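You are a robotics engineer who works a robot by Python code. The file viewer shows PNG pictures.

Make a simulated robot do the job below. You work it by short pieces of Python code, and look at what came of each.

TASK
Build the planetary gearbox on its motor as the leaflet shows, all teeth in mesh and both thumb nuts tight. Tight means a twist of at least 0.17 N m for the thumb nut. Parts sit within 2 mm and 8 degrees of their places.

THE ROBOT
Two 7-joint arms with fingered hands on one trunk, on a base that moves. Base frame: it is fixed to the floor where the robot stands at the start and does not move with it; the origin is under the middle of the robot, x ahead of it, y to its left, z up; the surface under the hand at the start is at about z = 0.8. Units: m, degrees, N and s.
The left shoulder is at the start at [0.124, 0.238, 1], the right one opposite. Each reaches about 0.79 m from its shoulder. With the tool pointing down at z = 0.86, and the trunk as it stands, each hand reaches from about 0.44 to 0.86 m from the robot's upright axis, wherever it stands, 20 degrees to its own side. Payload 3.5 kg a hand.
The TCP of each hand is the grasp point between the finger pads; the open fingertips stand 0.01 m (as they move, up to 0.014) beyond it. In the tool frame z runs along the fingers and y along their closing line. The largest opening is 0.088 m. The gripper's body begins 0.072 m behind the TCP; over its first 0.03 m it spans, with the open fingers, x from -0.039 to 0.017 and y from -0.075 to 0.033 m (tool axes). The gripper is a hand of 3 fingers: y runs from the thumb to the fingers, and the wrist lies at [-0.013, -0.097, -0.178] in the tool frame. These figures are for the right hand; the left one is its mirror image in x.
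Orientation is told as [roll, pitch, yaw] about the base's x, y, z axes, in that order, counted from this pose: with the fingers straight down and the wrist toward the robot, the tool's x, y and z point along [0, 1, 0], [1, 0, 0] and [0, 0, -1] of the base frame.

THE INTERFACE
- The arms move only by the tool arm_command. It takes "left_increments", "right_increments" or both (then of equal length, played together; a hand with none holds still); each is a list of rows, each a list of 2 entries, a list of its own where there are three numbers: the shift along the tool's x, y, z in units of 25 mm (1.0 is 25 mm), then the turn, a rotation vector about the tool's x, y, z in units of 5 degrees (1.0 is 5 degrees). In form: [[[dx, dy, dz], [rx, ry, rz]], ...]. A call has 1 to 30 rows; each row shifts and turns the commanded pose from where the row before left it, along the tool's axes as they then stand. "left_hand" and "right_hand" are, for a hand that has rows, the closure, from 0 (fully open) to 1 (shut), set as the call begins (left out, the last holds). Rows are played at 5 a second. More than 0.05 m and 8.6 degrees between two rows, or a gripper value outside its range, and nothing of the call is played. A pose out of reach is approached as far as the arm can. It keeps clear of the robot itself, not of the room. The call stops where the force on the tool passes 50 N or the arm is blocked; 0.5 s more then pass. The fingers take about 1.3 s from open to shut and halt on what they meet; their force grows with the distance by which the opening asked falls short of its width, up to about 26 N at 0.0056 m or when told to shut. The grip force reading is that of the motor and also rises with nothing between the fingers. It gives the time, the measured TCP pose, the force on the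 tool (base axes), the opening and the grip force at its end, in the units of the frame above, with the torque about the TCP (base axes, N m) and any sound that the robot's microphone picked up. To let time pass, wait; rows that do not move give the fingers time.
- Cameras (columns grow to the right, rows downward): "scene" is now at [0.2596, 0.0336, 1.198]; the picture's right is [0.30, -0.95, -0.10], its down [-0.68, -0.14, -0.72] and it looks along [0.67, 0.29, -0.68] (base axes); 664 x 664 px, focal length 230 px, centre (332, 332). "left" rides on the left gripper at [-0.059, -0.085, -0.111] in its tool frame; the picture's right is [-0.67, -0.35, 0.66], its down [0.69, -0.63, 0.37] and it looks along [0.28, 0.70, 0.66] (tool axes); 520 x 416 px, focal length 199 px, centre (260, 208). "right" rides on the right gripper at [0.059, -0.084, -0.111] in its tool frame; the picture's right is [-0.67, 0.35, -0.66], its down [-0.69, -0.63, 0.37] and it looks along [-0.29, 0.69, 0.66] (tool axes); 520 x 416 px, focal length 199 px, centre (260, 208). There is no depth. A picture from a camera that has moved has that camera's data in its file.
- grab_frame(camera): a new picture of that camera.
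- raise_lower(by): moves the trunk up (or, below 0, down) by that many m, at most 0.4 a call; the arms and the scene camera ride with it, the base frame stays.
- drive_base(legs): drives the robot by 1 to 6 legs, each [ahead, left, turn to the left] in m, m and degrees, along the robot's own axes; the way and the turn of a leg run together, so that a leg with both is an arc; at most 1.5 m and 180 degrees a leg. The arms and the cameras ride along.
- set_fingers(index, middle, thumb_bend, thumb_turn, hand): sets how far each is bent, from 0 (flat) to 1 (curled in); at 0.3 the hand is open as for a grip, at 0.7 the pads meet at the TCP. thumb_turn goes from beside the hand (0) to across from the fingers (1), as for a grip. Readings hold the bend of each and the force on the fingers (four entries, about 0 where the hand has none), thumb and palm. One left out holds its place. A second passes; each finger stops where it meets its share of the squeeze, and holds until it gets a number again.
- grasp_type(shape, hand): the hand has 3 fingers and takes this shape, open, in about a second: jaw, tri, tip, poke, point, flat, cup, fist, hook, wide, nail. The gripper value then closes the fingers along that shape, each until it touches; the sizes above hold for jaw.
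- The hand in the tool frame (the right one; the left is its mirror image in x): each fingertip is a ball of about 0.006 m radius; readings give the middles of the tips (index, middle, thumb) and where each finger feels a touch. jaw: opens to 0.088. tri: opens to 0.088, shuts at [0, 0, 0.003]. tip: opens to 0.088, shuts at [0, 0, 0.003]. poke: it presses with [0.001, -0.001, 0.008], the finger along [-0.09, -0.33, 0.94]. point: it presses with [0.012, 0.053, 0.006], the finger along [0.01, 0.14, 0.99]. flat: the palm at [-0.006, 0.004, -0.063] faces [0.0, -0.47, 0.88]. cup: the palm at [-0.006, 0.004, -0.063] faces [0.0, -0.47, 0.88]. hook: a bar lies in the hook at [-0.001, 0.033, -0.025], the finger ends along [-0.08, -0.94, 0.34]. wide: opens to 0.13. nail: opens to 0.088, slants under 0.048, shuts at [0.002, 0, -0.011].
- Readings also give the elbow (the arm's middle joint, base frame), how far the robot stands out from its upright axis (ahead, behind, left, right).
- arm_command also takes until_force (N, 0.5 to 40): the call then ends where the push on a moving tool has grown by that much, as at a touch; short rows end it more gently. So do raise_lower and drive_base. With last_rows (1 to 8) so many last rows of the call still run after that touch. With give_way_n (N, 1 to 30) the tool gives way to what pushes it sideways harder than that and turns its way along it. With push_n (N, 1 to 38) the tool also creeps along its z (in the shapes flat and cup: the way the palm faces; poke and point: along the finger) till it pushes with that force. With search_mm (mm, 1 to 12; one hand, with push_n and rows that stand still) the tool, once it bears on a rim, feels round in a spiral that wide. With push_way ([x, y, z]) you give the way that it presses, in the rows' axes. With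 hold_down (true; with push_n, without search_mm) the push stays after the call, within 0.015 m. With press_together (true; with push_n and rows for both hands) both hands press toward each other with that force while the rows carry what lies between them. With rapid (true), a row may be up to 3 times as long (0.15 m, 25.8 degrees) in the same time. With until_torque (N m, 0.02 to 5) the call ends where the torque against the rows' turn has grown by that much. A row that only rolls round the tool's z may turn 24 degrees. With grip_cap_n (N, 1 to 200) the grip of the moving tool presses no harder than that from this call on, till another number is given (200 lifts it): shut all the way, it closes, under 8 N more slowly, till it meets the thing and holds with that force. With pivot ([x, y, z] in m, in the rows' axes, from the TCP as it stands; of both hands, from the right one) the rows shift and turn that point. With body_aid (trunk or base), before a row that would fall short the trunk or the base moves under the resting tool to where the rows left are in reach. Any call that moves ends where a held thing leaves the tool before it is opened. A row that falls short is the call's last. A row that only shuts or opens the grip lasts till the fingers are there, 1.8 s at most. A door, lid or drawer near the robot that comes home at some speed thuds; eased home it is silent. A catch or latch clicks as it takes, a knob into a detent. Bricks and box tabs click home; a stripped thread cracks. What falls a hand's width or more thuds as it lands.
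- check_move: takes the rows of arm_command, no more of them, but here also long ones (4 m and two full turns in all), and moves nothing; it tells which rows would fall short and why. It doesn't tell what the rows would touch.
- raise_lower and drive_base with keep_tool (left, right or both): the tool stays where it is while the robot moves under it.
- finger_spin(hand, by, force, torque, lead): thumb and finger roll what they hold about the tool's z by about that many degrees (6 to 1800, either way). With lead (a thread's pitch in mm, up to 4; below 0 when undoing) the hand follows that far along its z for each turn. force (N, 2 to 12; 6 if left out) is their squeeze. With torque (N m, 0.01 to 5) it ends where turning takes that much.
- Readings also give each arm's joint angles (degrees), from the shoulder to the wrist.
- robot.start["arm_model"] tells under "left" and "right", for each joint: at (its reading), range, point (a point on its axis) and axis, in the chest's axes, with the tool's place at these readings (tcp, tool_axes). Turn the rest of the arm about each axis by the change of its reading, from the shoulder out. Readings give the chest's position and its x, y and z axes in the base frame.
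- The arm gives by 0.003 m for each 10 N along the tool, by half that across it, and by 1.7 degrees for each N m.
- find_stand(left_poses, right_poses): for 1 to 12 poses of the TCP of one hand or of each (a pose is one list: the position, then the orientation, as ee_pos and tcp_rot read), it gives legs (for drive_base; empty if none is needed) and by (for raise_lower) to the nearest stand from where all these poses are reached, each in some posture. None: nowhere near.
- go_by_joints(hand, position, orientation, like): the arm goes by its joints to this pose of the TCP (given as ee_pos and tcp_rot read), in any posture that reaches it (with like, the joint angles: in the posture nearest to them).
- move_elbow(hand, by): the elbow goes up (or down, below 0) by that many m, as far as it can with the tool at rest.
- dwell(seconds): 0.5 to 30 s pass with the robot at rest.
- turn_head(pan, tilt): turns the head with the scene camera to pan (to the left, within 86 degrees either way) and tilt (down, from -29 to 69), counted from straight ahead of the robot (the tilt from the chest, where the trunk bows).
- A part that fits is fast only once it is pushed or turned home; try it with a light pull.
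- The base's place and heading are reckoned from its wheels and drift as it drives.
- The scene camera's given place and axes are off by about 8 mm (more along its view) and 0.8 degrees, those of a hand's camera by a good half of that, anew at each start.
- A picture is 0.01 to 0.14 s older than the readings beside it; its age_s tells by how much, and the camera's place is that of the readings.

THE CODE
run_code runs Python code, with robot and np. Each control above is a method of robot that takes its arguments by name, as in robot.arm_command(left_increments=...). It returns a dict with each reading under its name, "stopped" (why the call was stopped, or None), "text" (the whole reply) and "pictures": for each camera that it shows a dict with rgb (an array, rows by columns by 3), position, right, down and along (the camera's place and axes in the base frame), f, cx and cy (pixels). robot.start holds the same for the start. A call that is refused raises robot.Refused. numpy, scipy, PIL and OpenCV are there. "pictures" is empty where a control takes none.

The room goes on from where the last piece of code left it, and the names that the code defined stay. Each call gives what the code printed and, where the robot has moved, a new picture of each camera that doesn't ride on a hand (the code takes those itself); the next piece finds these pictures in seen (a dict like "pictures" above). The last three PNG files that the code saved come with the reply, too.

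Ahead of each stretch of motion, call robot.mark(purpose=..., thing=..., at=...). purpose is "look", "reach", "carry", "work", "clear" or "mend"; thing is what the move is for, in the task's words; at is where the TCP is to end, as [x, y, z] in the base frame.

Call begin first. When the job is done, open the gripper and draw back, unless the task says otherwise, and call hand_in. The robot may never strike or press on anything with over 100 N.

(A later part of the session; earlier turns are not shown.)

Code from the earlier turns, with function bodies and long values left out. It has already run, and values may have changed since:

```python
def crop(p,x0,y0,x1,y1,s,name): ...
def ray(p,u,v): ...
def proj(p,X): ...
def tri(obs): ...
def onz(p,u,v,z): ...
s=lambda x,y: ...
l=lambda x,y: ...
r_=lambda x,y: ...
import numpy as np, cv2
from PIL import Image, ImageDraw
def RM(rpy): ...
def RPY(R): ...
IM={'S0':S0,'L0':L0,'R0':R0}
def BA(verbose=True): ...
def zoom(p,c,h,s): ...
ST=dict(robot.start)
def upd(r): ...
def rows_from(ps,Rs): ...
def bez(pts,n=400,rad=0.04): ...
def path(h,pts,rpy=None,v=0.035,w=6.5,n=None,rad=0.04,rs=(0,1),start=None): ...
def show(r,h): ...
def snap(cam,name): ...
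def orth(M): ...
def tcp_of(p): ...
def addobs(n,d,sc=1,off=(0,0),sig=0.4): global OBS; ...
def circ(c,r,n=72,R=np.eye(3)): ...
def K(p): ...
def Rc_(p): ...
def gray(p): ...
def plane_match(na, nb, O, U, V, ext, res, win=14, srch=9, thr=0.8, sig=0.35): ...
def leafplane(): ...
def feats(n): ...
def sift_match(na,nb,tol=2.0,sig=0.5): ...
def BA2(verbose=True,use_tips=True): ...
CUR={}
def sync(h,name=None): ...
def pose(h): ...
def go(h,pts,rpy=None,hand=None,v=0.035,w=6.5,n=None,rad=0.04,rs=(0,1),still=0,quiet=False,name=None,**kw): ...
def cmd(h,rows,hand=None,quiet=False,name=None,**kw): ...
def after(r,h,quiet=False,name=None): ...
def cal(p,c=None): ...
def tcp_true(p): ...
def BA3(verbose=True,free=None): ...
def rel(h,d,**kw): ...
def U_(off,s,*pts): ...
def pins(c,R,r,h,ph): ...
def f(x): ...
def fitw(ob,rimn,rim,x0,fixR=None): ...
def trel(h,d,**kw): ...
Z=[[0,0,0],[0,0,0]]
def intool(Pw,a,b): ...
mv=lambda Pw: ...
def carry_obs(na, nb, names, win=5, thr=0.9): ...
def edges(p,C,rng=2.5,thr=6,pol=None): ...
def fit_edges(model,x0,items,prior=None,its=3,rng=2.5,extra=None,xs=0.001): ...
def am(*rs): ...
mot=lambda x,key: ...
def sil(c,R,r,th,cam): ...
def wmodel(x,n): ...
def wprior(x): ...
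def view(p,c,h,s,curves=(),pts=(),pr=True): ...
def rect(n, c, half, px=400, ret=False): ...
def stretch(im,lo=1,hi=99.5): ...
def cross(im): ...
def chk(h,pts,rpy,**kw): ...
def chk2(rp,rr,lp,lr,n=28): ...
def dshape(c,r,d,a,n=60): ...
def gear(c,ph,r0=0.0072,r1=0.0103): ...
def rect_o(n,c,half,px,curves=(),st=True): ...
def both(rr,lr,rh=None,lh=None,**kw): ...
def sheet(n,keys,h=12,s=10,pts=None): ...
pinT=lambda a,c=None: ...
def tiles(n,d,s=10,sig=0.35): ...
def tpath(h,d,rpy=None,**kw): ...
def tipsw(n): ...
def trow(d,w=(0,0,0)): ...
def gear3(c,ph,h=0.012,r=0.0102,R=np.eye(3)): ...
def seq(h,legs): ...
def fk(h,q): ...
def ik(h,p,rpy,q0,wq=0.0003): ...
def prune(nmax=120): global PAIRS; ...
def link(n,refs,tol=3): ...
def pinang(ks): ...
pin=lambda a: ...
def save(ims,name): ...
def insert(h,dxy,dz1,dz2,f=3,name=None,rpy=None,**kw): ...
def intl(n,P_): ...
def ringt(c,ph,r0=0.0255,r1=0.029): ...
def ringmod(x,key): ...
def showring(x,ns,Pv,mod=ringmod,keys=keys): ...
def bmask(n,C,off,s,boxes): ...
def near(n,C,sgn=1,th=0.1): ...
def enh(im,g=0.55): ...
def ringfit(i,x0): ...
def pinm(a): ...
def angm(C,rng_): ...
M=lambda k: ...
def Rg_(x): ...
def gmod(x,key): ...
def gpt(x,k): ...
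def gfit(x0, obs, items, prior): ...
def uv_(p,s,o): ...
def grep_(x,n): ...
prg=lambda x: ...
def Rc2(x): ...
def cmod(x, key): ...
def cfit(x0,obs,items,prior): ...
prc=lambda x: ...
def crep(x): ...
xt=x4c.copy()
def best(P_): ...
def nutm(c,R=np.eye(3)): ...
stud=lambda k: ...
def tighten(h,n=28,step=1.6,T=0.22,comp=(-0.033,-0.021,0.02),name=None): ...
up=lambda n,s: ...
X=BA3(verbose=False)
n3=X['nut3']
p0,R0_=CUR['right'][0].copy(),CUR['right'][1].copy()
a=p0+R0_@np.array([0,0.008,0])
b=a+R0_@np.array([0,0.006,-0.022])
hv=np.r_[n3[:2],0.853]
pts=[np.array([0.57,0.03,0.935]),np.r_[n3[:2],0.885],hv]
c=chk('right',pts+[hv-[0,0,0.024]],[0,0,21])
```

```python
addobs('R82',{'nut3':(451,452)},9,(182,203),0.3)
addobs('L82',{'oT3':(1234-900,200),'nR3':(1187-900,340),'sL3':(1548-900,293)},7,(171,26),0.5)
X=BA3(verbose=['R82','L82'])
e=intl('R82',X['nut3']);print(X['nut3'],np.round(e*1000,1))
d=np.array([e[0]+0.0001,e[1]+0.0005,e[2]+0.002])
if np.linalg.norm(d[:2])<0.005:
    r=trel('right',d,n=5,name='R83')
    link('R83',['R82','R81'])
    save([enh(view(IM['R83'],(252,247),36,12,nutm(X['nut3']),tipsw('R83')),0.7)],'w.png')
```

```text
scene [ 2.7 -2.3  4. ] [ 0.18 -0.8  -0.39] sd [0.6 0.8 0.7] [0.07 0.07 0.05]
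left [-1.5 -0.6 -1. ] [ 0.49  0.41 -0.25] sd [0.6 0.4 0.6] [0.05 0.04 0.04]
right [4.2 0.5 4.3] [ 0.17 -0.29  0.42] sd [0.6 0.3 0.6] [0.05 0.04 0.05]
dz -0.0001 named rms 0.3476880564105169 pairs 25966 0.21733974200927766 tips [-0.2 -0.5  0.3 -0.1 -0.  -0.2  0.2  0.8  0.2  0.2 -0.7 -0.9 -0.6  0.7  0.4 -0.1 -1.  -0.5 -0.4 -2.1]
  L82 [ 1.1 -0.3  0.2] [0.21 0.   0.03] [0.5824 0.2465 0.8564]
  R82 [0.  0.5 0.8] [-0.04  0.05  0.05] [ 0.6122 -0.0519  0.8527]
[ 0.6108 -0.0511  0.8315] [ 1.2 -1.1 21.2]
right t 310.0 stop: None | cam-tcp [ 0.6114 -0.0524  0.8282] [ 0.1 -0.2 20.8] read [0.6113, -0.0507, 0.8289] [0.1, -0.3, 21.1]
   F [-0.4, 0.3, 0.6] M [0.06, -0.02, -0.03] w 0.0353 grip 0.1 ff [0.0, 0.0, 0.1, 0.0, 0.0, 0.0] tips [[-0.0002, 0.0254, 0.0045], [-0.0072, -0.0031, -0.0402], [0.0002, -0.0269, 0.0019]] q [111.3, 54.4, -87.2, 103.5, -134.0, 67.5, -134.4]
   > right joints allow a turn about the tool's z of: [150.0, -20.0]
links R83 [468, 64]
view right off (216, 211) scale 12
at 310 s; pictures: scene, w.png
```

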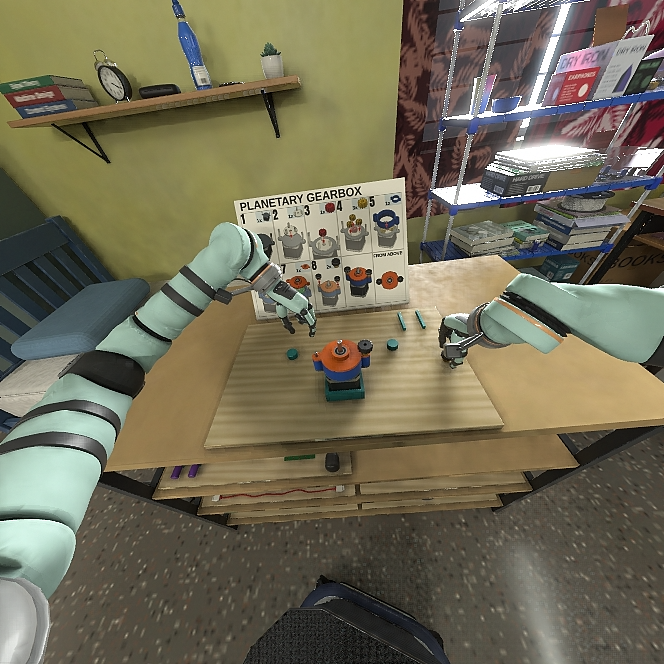

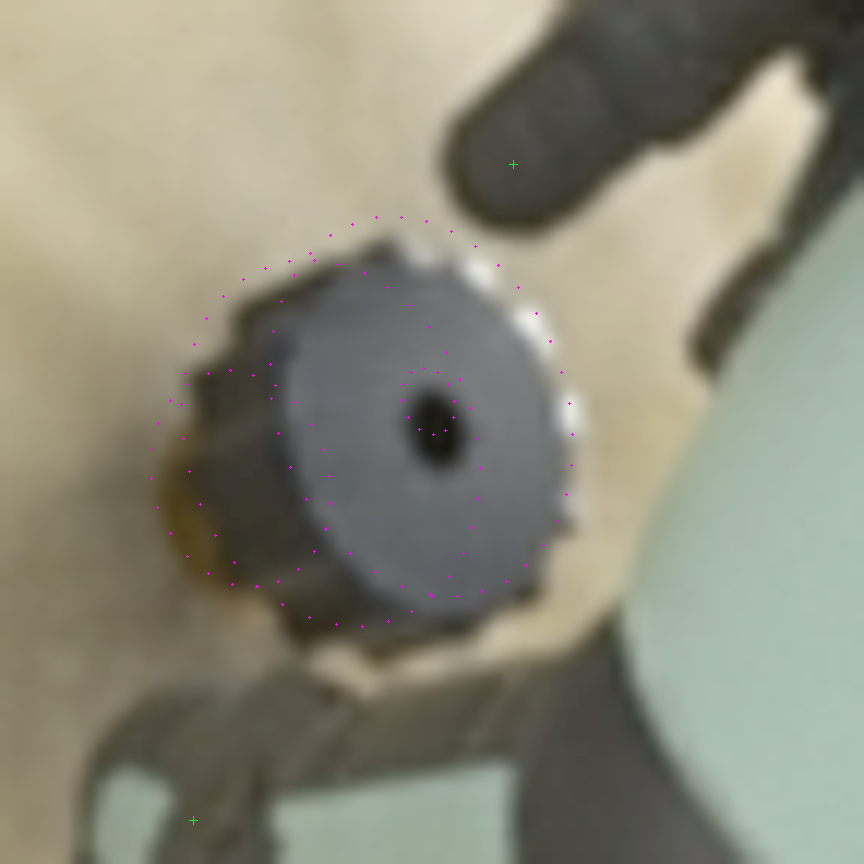

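```python
addobs('R83',{'nut3':(436,429)},12,(216,211),0.3)
r=cmd('right',[Z]*8,hand=1.0,grip_cap_n=6,name='R84')
p0=CUR['right'][0].copy();Rw=RM([0,0,21])
tgt=np.r_[(X['sL2']-Rw@np.array([-0.0003,-0.001,0]))[:2],0.9335]
pts=[p0+[-0.006,0.012,0.12],np.array([0.555,0.07,0.968]),np.r_[tgt[:2]+[0.002,0],0.965],tgt]
c=chk('right',pts+[tgt-[0,0,0.018]],[0,0,21],rad=0.025);print(c)
if c.startswith('every') and r['right_finger_force']>4.5 and 0.017<r['right_width']<0.023:
    robot.mark(purpose="carry",thing="second thumb nut",at=tgt.tolist())
    r=go('right',pts,[0,0,21],rad=0.025,v=0.028,name='R85')
    sync('left','L85');snap('scene','S85')
    link('L85',['L23','L58','L82']);link('R85',['R81','R15','R20','R82'])
    Pv=X['sL2']+[0,0,0.01]
    save([enh(view(IM['R85'],Pv,50,9),0.7),enh(view(IM['L85'],Pv,45,10),0.6)],'a.png')
```

```text
right t 312.6 stop: None | cam-tcp [ 0.6115 -0.0523  0.8285] [ 0.1 -0.2 20.8] read [0.6115, -0.0506, 0.8292] [0.1, -0.3, 21.1]
   F [-0.1, -0.5, -0.1] M [0.03, 0.02, -0.01] w 0.0186 grip 6.1 ff [5.6, 0.0, 0.0, 0.0, 5.7, 0.0] tips [[0.0001, 0.0138, 0.0039], [-0.0071, -0.0019, -0.0489], [0.0, -0.0178, 0.0019]] q [111.4, 54.4, -87.2, 103.5, -134.0, 67.5, -134.5]
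   > left_mean force: [0.05, -0.02, 0.05]
   > right_mean force: [-0.14, 0.05, 0.01]
   > right_touch: [[-0.001, 0.0116, 0.0039], -, [-0.0014, -0.0137, 0.0027]]
   > right joints allow a turn about the tool's z of: [150.0, -20.0]
every row is in reach
right t 316.8 stop: None | cam-tcp [0.4845 0.1704 0.9331] [ 0.1 -0.1 21.4] read [0.4861, 0.1704, 0.9331] [0.0, -0.1, 21.4]
   F [0.3, -0.6, -0.4] M [-0.03, 0.05, -0.03] w 0.0186 grip 6.0 ff [5.3, 0.0, 0.0, 0.0, 5.5, 0.0] tips [[0.0001, 0.0138, 0.0039], [-0.0071, -0.0019, -0.0489], [0.0, -0.0178, 0.0019]] q [135.5, 22.3, -83.3, 92.0, -127.5, 87.5, -122.6]
   > right_touch: [[-0.0013, 0.0109, 0.0041], -, [-0.0009, -0.0131, 0.0022]]
   > right joints allow a turn about the tool's z of: [30.0, -40.0]
links L85 [125, 65, 0]
links R85 [223, 369, 259, 29]
view right off (196, 201) scale 9
view left off (210, 6) scale 10
at 317 s; pictures: scene, a.png
```

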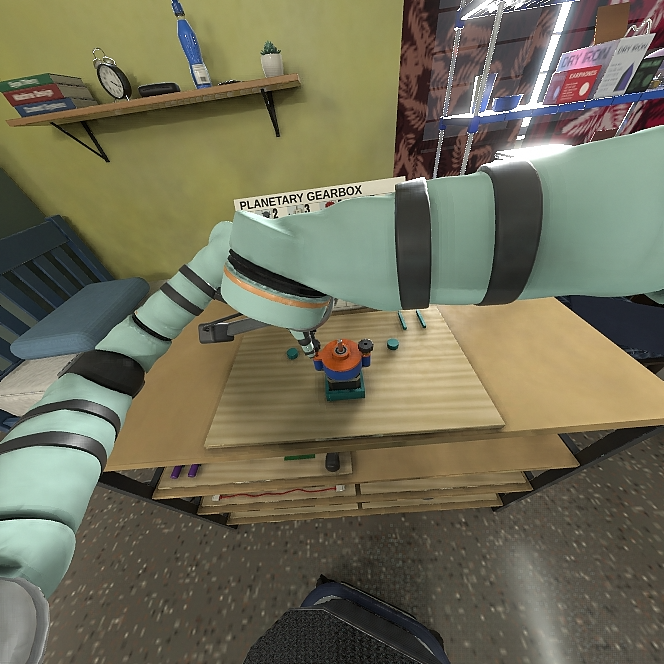

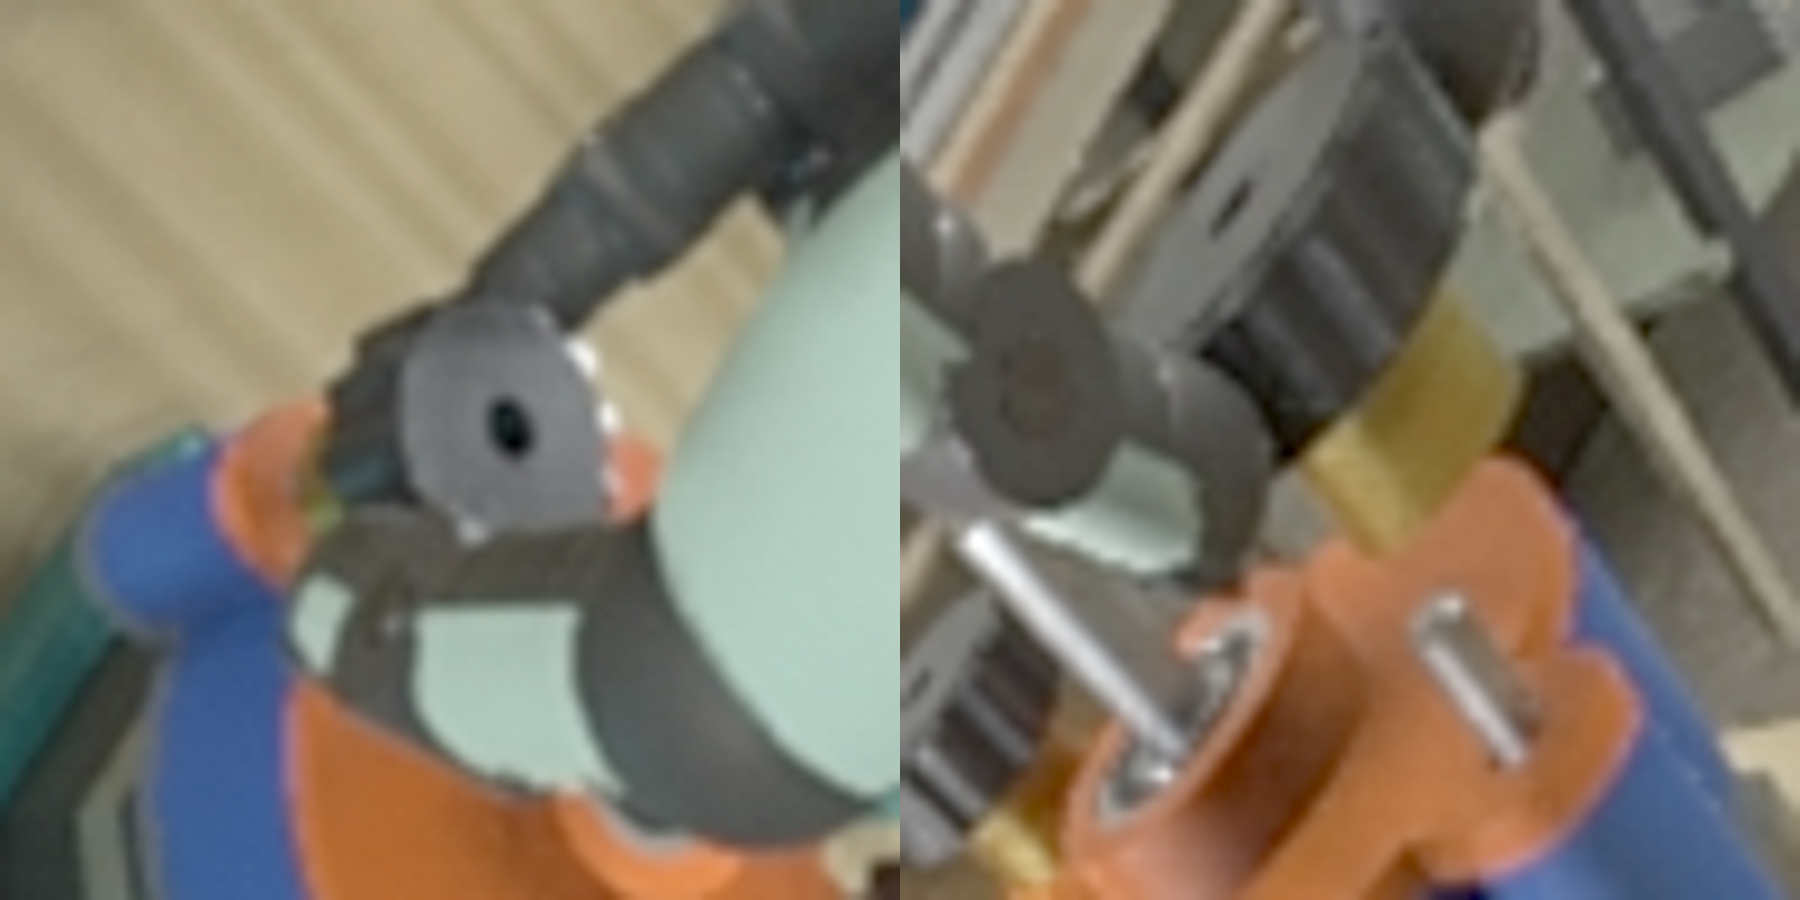

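```python
addobs('R85',{'nG':(511,427)},9,(196,201),0.3)
addobs('L85',{'nG':(1234-900,207),'sL3':(1437-900,615),'nR3':(916-900,688)},10,(210,6),0.4)
link('S85',['S82','S52','S72']);
save(sheet('R82',['sL2','oT2','nR2'],h=12,s=14),'a.png');save(sheet('S82',['sL2','oT2','nR2'],h=12,s=16)+sheet('L82',['sL2'],h=12,s=16),'b.png')
save(sheet('S85',['sL2','oT2','nR2'],h=12,s=16),'c.png')
```

```text
links S85 [4, 29, 0]
sL2 (-2602, -2475); oT2 (-2822, -3150); nR2 (-427, -455); 
sL2 (303, 341); oT2 (327, 331); nR2 (353, 334); 
sL2 (254, 50); 
sL2 (304, 341); oT2 (328, 330); nR2 (354, 333);
at 317 s; pictures: a.png, b.png, c.png
```

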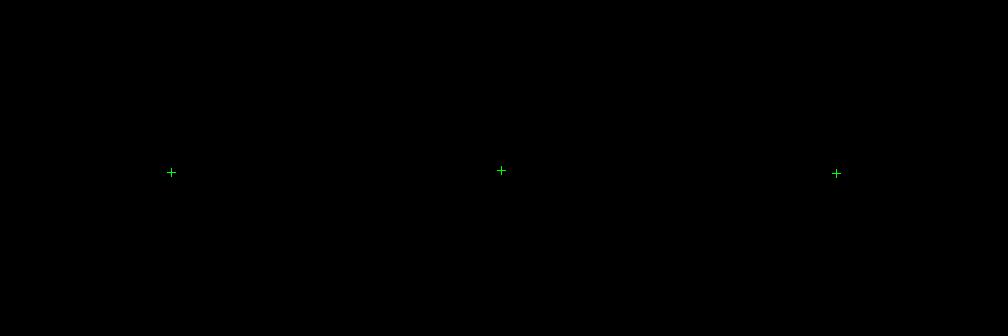

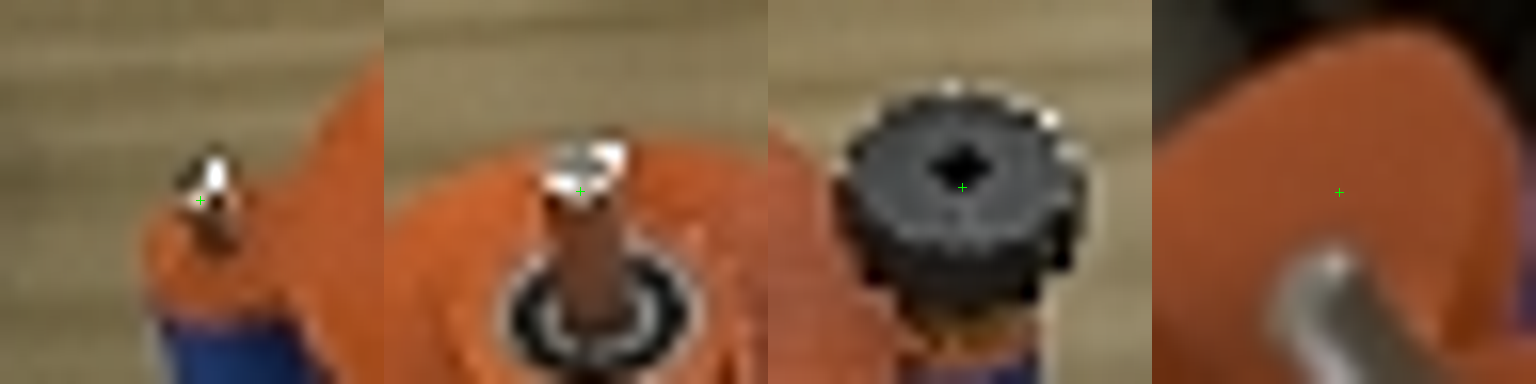

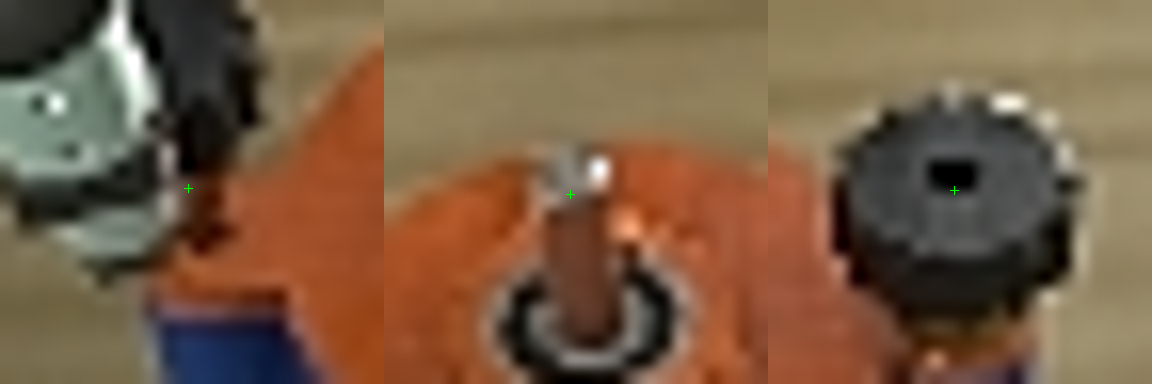

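```python
tiles('S82',{'sL3':((303,341),(203,180)),'oT3':((327,331),(585-384,166)),'nR3':((353,334),(962-768,166))},s=16,sig=0.4)
tiles('L82',{'sL3':((254,50),(1315-1152,284))},s=16,sig=0.4)
tiles('S85',{'oT3':((328,330),(574-384,172)),'nR3':((354,333),(954-768,174))},s=16,sig=0.4)
X=BA3(verbose=['R85','L85','S82','S85'])
for a,b in(('oT','oT3'),('sL','sL3'),('nF','nR3')): print(b,X[b],np.round((X[b]-X[a])*1000,1))
print('nut',X['nG'],np.round((X['nG']-X['sL3'])*1000,1),np.round(intl('R85',X['nG'])*1000,1))
dB=np.mean([X[b]-X[a] for a,b in(('oT','oT3'),('sL','sL3'),('nF','nR3'))],0);dB[2]=0
lug=lambda k:[circ(np.r_[X[k][:2],0.900],0.008,36),circ(np.r_[X[k][:2],0.872],0.0077,36)]
xt2=xt.copy();xt2[:3]+=dB
save([enh(view(IM[n],Pv,h,s,stud('sL3')+nutm(X['nG'])+lug('sL3')+[cmod(xt2,'to')]),0.6) for n,h,s in(('R85',50,9),('L85',45,10))],'w.png')
```

```text
scene [ 2.7 -2.2  4. ] [ 0.19 -0.8  -0.4 ] sd [0.6 0.8 0.7] [0.07 0.07 0.05]
left [-1.5 -0.6 -1. ] [ 0.49  0.41 -0.26] sd [0.6 0.4 0.6] [0.05 0.04 0.04]
right [4.2 0.5 4.2] [ 0.18 -0.29  0.41] sd [0.6 0.3 0.6] [0.05 0.04 0.04]
dz -0.0001 named rms 0.3443515103874386 pairs 26757 0.21740911139963234 tips [-0.2 -0.5  0.2 -0.  -0.1 -0.2  0.2  0.7  0.2  0.2 -0.7 -0.8 -0.6  0.8  0.4 -0.  -1.1 -0.5 -0.5 -2.1]
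  L85 [0.5 0.1 0. ] [ 0.2  -0.05  0.02] [0.5819 0.2471 0.8562]
  R85 [1.2 0.1 0.7] [-0.06 -0.07 -0.  ] [0.4858 0.1704 0.9339]
  S82 [-0.4 -0.3 -0.1] [-0.01 -0.04  0.01] 
  S85 [-0.1 -0.6 -0.3] [-0.02 -0.1  -0.02] 
oT3 [0.5049 0.1291 0.9311] [-8.7 -3.7  0.2]
sL3 [0.4911 0.1686 0.9101] [-8.3 -2.7 -0.3]
nR3 [0.5187 0.0911 0.9187] [-9.8 -3.5  0.2]
nut [0.4858 0.1685 0.9353] [-5.3 -0.2 25.3] [-1.8 -0.8 -1.5]
view right off (194, 202) scale 9
view left off (210, 5) scale 10
at 317 s; pictures: w.png
```

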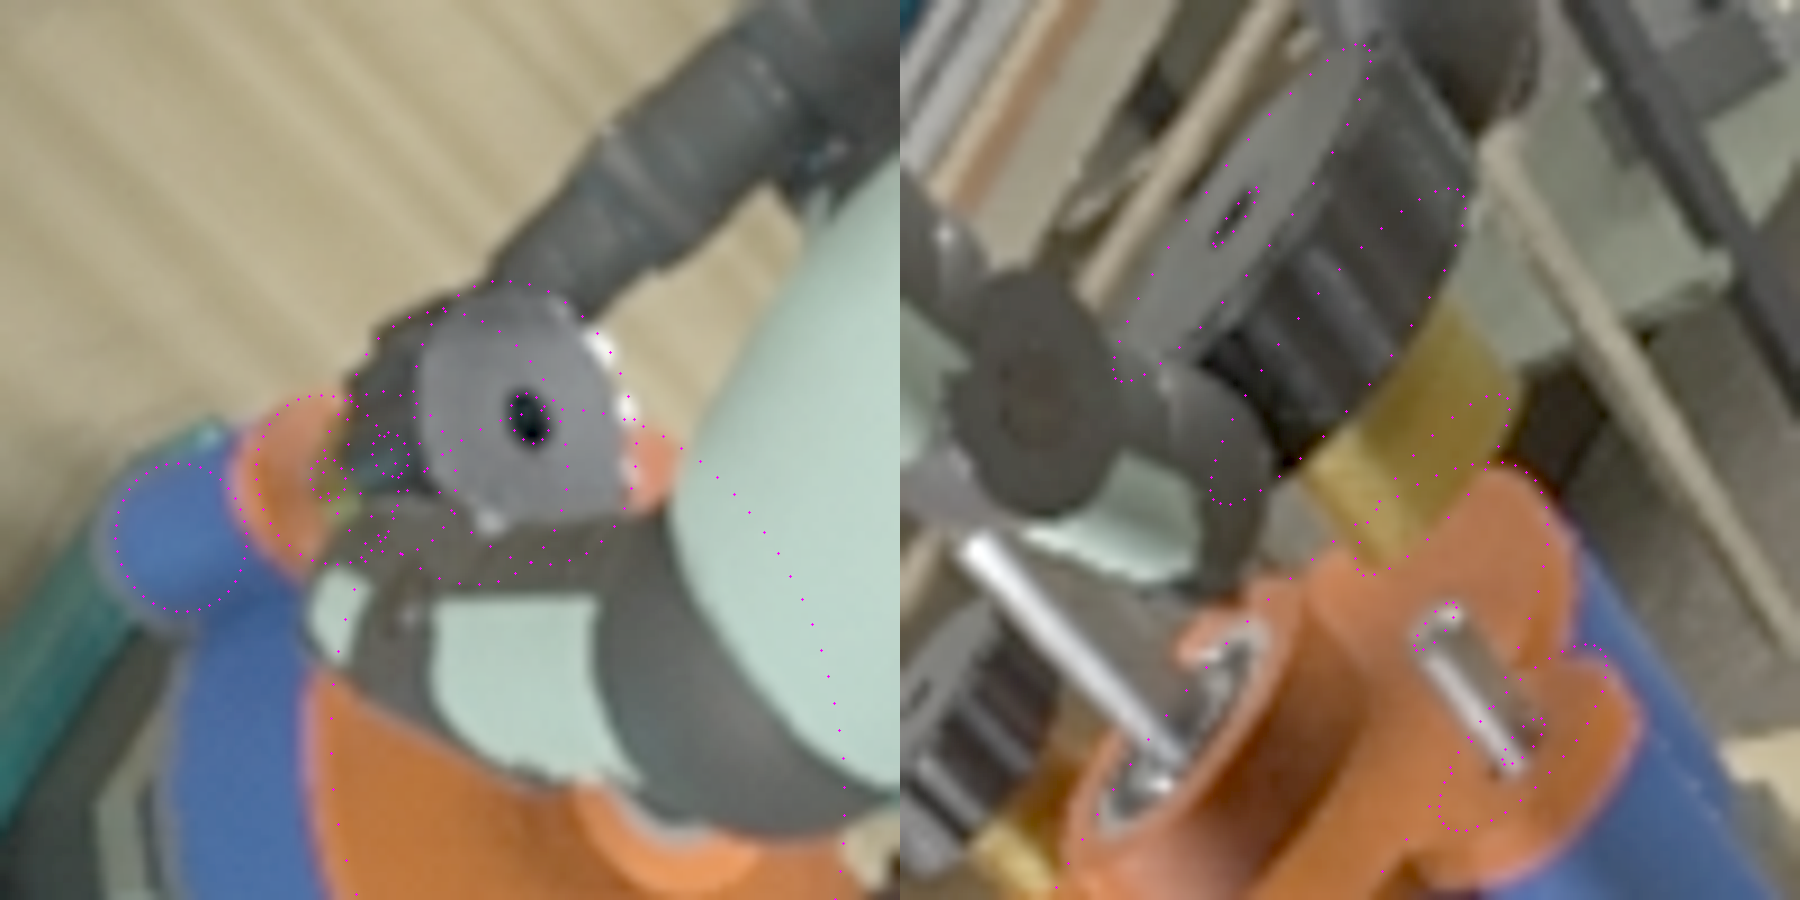

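```python
r=rel('right',[0.0056,0.0002,-0.003],n=3,name='R86')
sync('left','L86')
link('L86',['L23','L58','L82']);link('R86',['R81','R15','R85'])
save([enh(view(IM[n],Pv,h,s,stud('sL3')),0.6) for n,h,s in(('R86',45,10),('L86',37,12))],'w.png')
```

```text
right t 317.7 stop: None | cam-tcp [0.4923 0.1712 0.9302] [-0.  -0.1 21.3] read [0.4937, 0.1709, 0.9312] [0.0, 0.0, 21.4]
   F [-0.6, -0.8, 0.7] M [-0.02, 0.01, 0.0] w 0.0186 grip 5.9 ff [5.3, 0.0, 0.0, 0.0, 5.5, 0.1] tips [[0.0001, 0.0138, 0.0039], [-0.0071, -0.0019, -0.0489], [0.0, -0.0178, 0.0019]] q [135.0, 22.1, -83.7, 90.9, -127.4, 86.8, -123.3]
   > right_touch: [[-0.0008, 0.0108, 0.0038], -, [-0.0009, -0.0138, 0.0018]]
   > right joints allow a turn about the tool's z of: [30.0, -40.0]
links L86 [116, 71, 0]
links R86 [237, 353, 245]
view right off (197, 211) scale 10
view left off (218, 14) scale 12
at 318 s; pictures: scene, w.png
```

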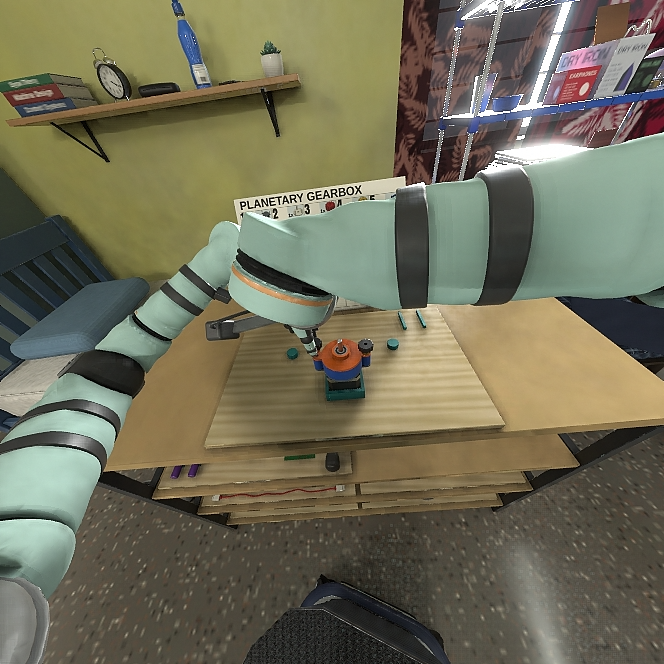

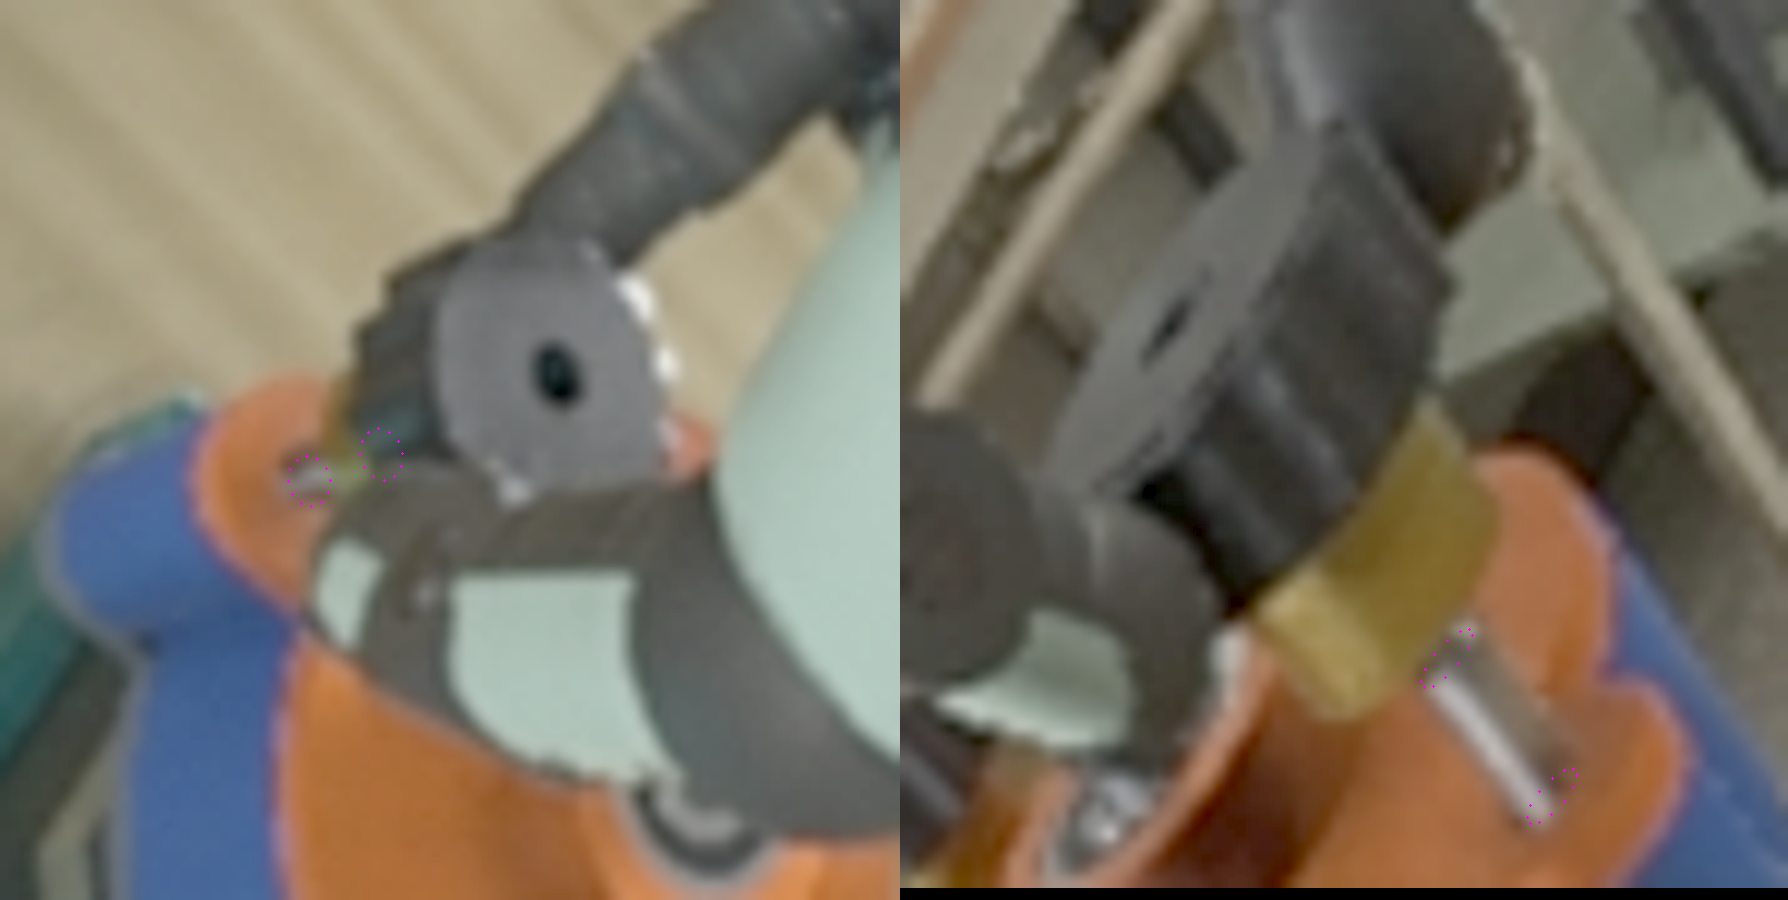

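```python
addobs('R86',{'nH':(556,376),'bL3':(308,478)},10,(197,211),0.35)
addobs('L86',{'nH':(1171-900,329),'sL3':(1450-900,655),'bL3':(1553-900,800)},12,(218,14),0.4)
X=BA3(verbose=['R86','L86'])
e=X['nH']-X['sL3'];print(np.round(e*1000,1),np.round((X['bL3']-X['sL3'])*1000,1),np.round(intl('R86',X['nH'])*1000,1))
sxy=(X['sL3']+X['bL3'])[:2]/2
d=sxy-X['nH'][:2]+[0.0004,0];print(d)
if np.linalg.norm(d)<0.003:
    p0=CUR['right'][0].copy()
    r=insert('right',d,0.001,0.011,f=2,name='R87');print(CUR['right'][0]-p0)
    sync('left','L87')
    link('L87',['L23','L58','L82']);link('R87',['R81','R15','R85'])
    save([enh(view(IM[n],Pv,h,s,stud('sL3')),0.6) for n,h,s in(('R87',45,10),('L87',37,12))],'w.png')
```

```text
scene [ 2.8 -2.1  4. ] [ 0.19 -0.8  -0.4 ] sd [0.6 0.8 0.7] [0.07 0.07 0.05]
left [-1.5 -0.6 -1. ] [ 0.48  0.41 -0.26] sd [0.6 0.4 0.6] [0.05 0.04 0.04]
right [4.2 0.5 4.3] [ 0.18 -0.29  0.41] sd [0.6 0.3 0.6] [0.05 0.04 0.04]
dz -0.0001 named rms 0.3435459860210452 pairs 27304 0.21733911222560742 tips [-0.2 -0.5  0.2 -0.  -0.1 -0.2  0.2  0.7  0.2  0.2 -0.7 -0.8 -0.6  0.8  0.4 -0.  -1.1 -0.5 -0.5 -2.1]
  L86 [0.  0.1 0.4] [ 0.2  -0.01  0.05] [0.5815 0.2472 0.8565]
  R86 [ 0.4 -0.2  0.2] [ 0.04  0.05 -0.01] [0.4927 0.1711 0.9304]
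[ 1.1  0.5 22.4] [  0.5   0.1 -10.5] [-1.6 -1.1 -1.9]
[-0.0004 -0.0004]
right t 319.8 stop: stopped in row 7 (right hand): the force on the tool changed by as much as was asked; the commanded pose now lies on the row's line, as far along as the tool got | cam-tcp [0.4933 0.171  0.9202] [-0.  -0.  21.4] read [0.4927, 0.1713, 0.9203] [-0.1, 0.0, 21.4]
   F [-1.8, 1.6, -1.3] M [0.01, 0.02, 0.01] w 0.0191 grip 6.0 ff [6.2, 0.0, 0.0, 0.0, 6.4, 0.0] tips [[-0.0003, 0.0138, 0.0033], [-0.0071, -0.0019, -0.0489], [0.0008, -0.0196, 0.0025]] q [133.0, 21.6, -83.6, 91.4, -129.5, 86.9, -122.5]
   > right_touch: [[-0.0014, 0.0108, 0.0038], -, [-0.0008, -0.0151, 0.0014]]
   > right joints allow a turn about the tool's z of: [30.0, -40.0]
   > stopped in row 7 (right hand): the force on the tool changed by as much as was asked; the commanded pose now lies on the row's line, as far along as the tool got
[ 0.001  -0.0002 -0.0101]
links L87 [129, 67, 0]
links R87 [246, 330, 678]
view right off (204, 208) scale 10
view left off (218, 14) scale 12
at 320 s; pictures: scene, w.png
```

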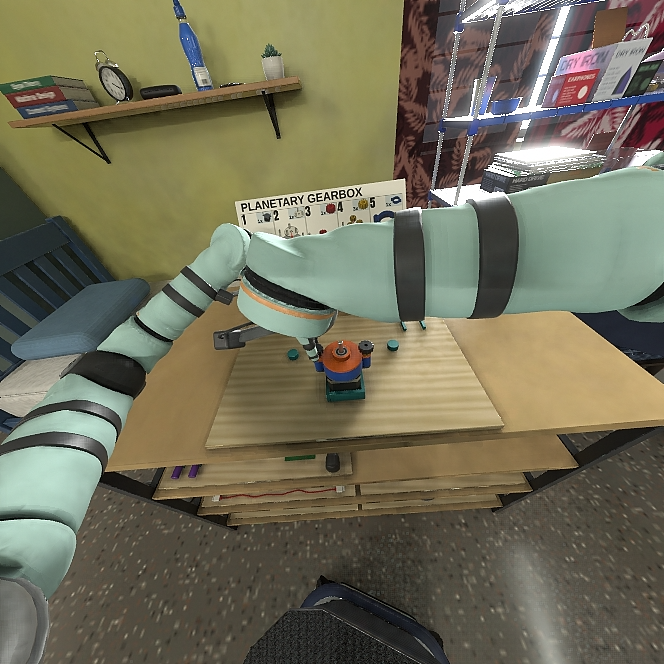

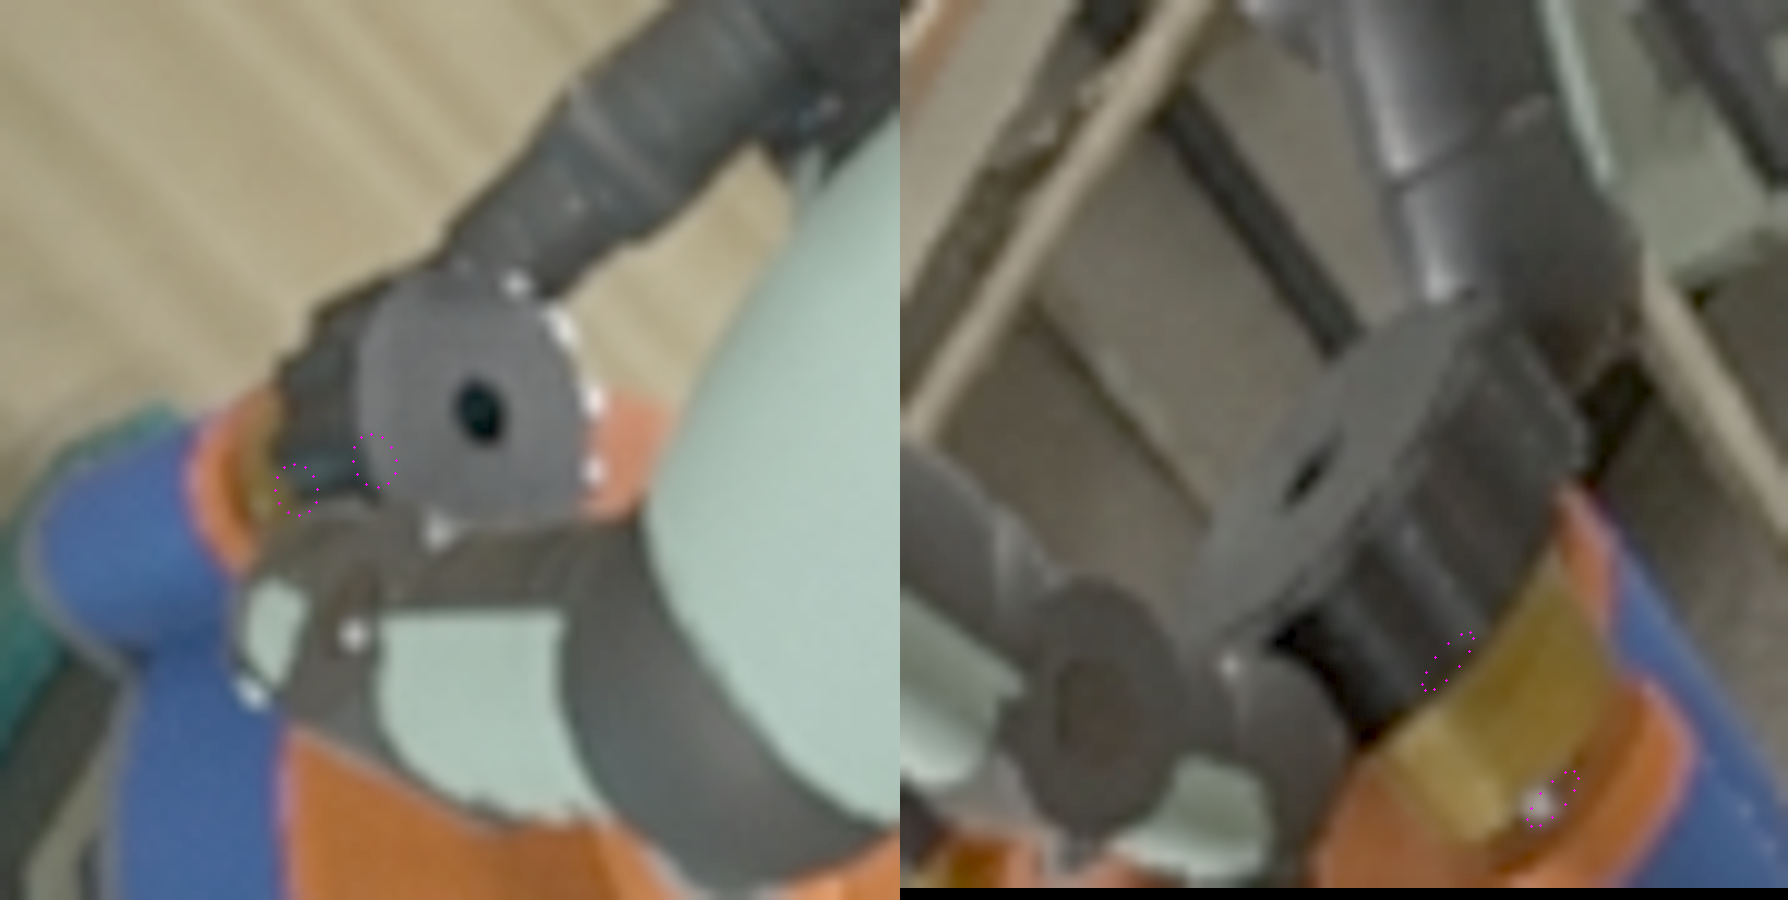

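```python
addobs('R87',{'nI':(479,411)},10,(204,208),0.3);addobs('L87',{'nI':(1310-900,479)},12,(218,14),0.4)
X=BA3(verbose=['R87','L87'])
es=intl('R87',np.r_[sxy,0.9104]);en=intl('R87',X['nI']);print(X['nI'],np.round((X['nI']-X['sL3'])*1000,1),'stud',np.round(es*1000,1),'nut',np.round(en*1000,1))
e=(es+en)/2;d=np.array([e[0]+0.0002,e[1]+0.0012,0.0003]);print(d)
if np.linalg.norm(d)<0.003:
    robot.mark(purpose="work",thing="second thumb nut",at=[float(sxy[0]),float(sxy[1]),0.917])
    r=cmd('right',[trow(d/2)]*2)
    r=robot.finger_spin(hand='right',by=1040,force=5,lead=1.0)
    after(r,'right',name='R88')
    sync('left','L88')
    link('L88',['L23','L58','L82']);link('R88',['R81','R15','R85'])
    save([enh(view(IM[n],Pv,h,s,stud('sL3')),0.6) for n,h,s in(('R88',45,10),('L88',37,12))],'w.png')
```

```text
scene [ 2.7 -2.1  4. ] [ 0.19 -0.8  -0.4 ] sd [0.6 0.8 0.7] [0.07 0.07 0.05]
left [-1.5 -0.5 -1. ] [ 0.48  0.41 -0.26] sd [0.6 0.4 0.6] [0.05 0.04 0.04]
right [4.2 0.5 4.2] [ 0.17 -0.29  0.41] sd [0.6 0.3 0.6] [0.05 0.04 0.04]
dz -0.0 named rms 0.3429271712938207 pairs 27851 0.2171518738296392 tips [-0.2 -0.5  0.2 -0.1 -0.1 -0.2  0.2  0.7  0.2  0.2 -0.7 -0.8 -0.6  0.7  0.4 -0.  -1.1 -0.5 -0.5 -2.1]
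  L87 [-0.   0.4  0.3] [ 0.21 -0.04  0.05] [0.5814 0.2477 0.8563]
  R87 [-0.9 -0.2 -0.2] [ 0.02  0.   -0.01] [0.4924 0.1708 0.9199]
[0.491  0.169  0.9218] [-0.1  0.3 11.8] stud [-1.5 -1.8  9.5] nut [-1.2 -1.9 -1.8]
[-0.0012 -0.0007  0.0003]
right t 320.4 stop: None | cam-tcp [0.4916 0.1698 0.9209] [-0.  -0.1 21.3] read [0.4926, 0.1699, 0.9211] [-0.1, -0.1, 21.4]
   F [-0.2, 2.7, -0.5] M [0.03, -0.02, 0.04] w 0.0191 grip 6.3 ff [7.3, 0.0, 0.0, 0.0, 5.6, 0.2] tips [[-0.0003, 0.0138, 0.0033], [-0.0071, -0.0019, -0.0489], [0.0008, -0.0196, 0.0025]] q [133.0, 21.8, -83.6, 91.7, -129.5, 87.0, -122.4]
   > right_touch: [[-0.0011, 0.0102, 0.0039], -, [-0.0009, -0.0146, 0.0015]]
   > right joints allow a turn about the tool's z of: [30.0, -40.0]
right t 375.8 stop: None | cam-tcp [0.4922 0.1692 0.917 ] [ 0.1  0.  21.3] read [0.4921, 0.1685, 0.9176] [-0.1, 0.0, 21.4]
   F [-0.3, -0.2, -0.1] M [0.02, 0.01, 0.03] w 0.0281 grip 0.0 ff [0.0, 0.0, 0.1, 0.0, 0.0, 0.1] tips [[0.0048, 0.0182, 0.0032], [-0.0071, -0.0015, -0.0427], [-0.005, -0.0228, 0.0021]] q [132.8, 21.9, -83.8, 92.0, -129.7, 86.8, -122.1]
   > fingers rolled: 1038.0
   > strokes: 28
links L88 [113, 81, 0]
links R88 [264, 341, 678]
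view right off (207, 204) scale 10
view left off (218, 14) scale 12
at 376 s; pictures: scene, w.png
```

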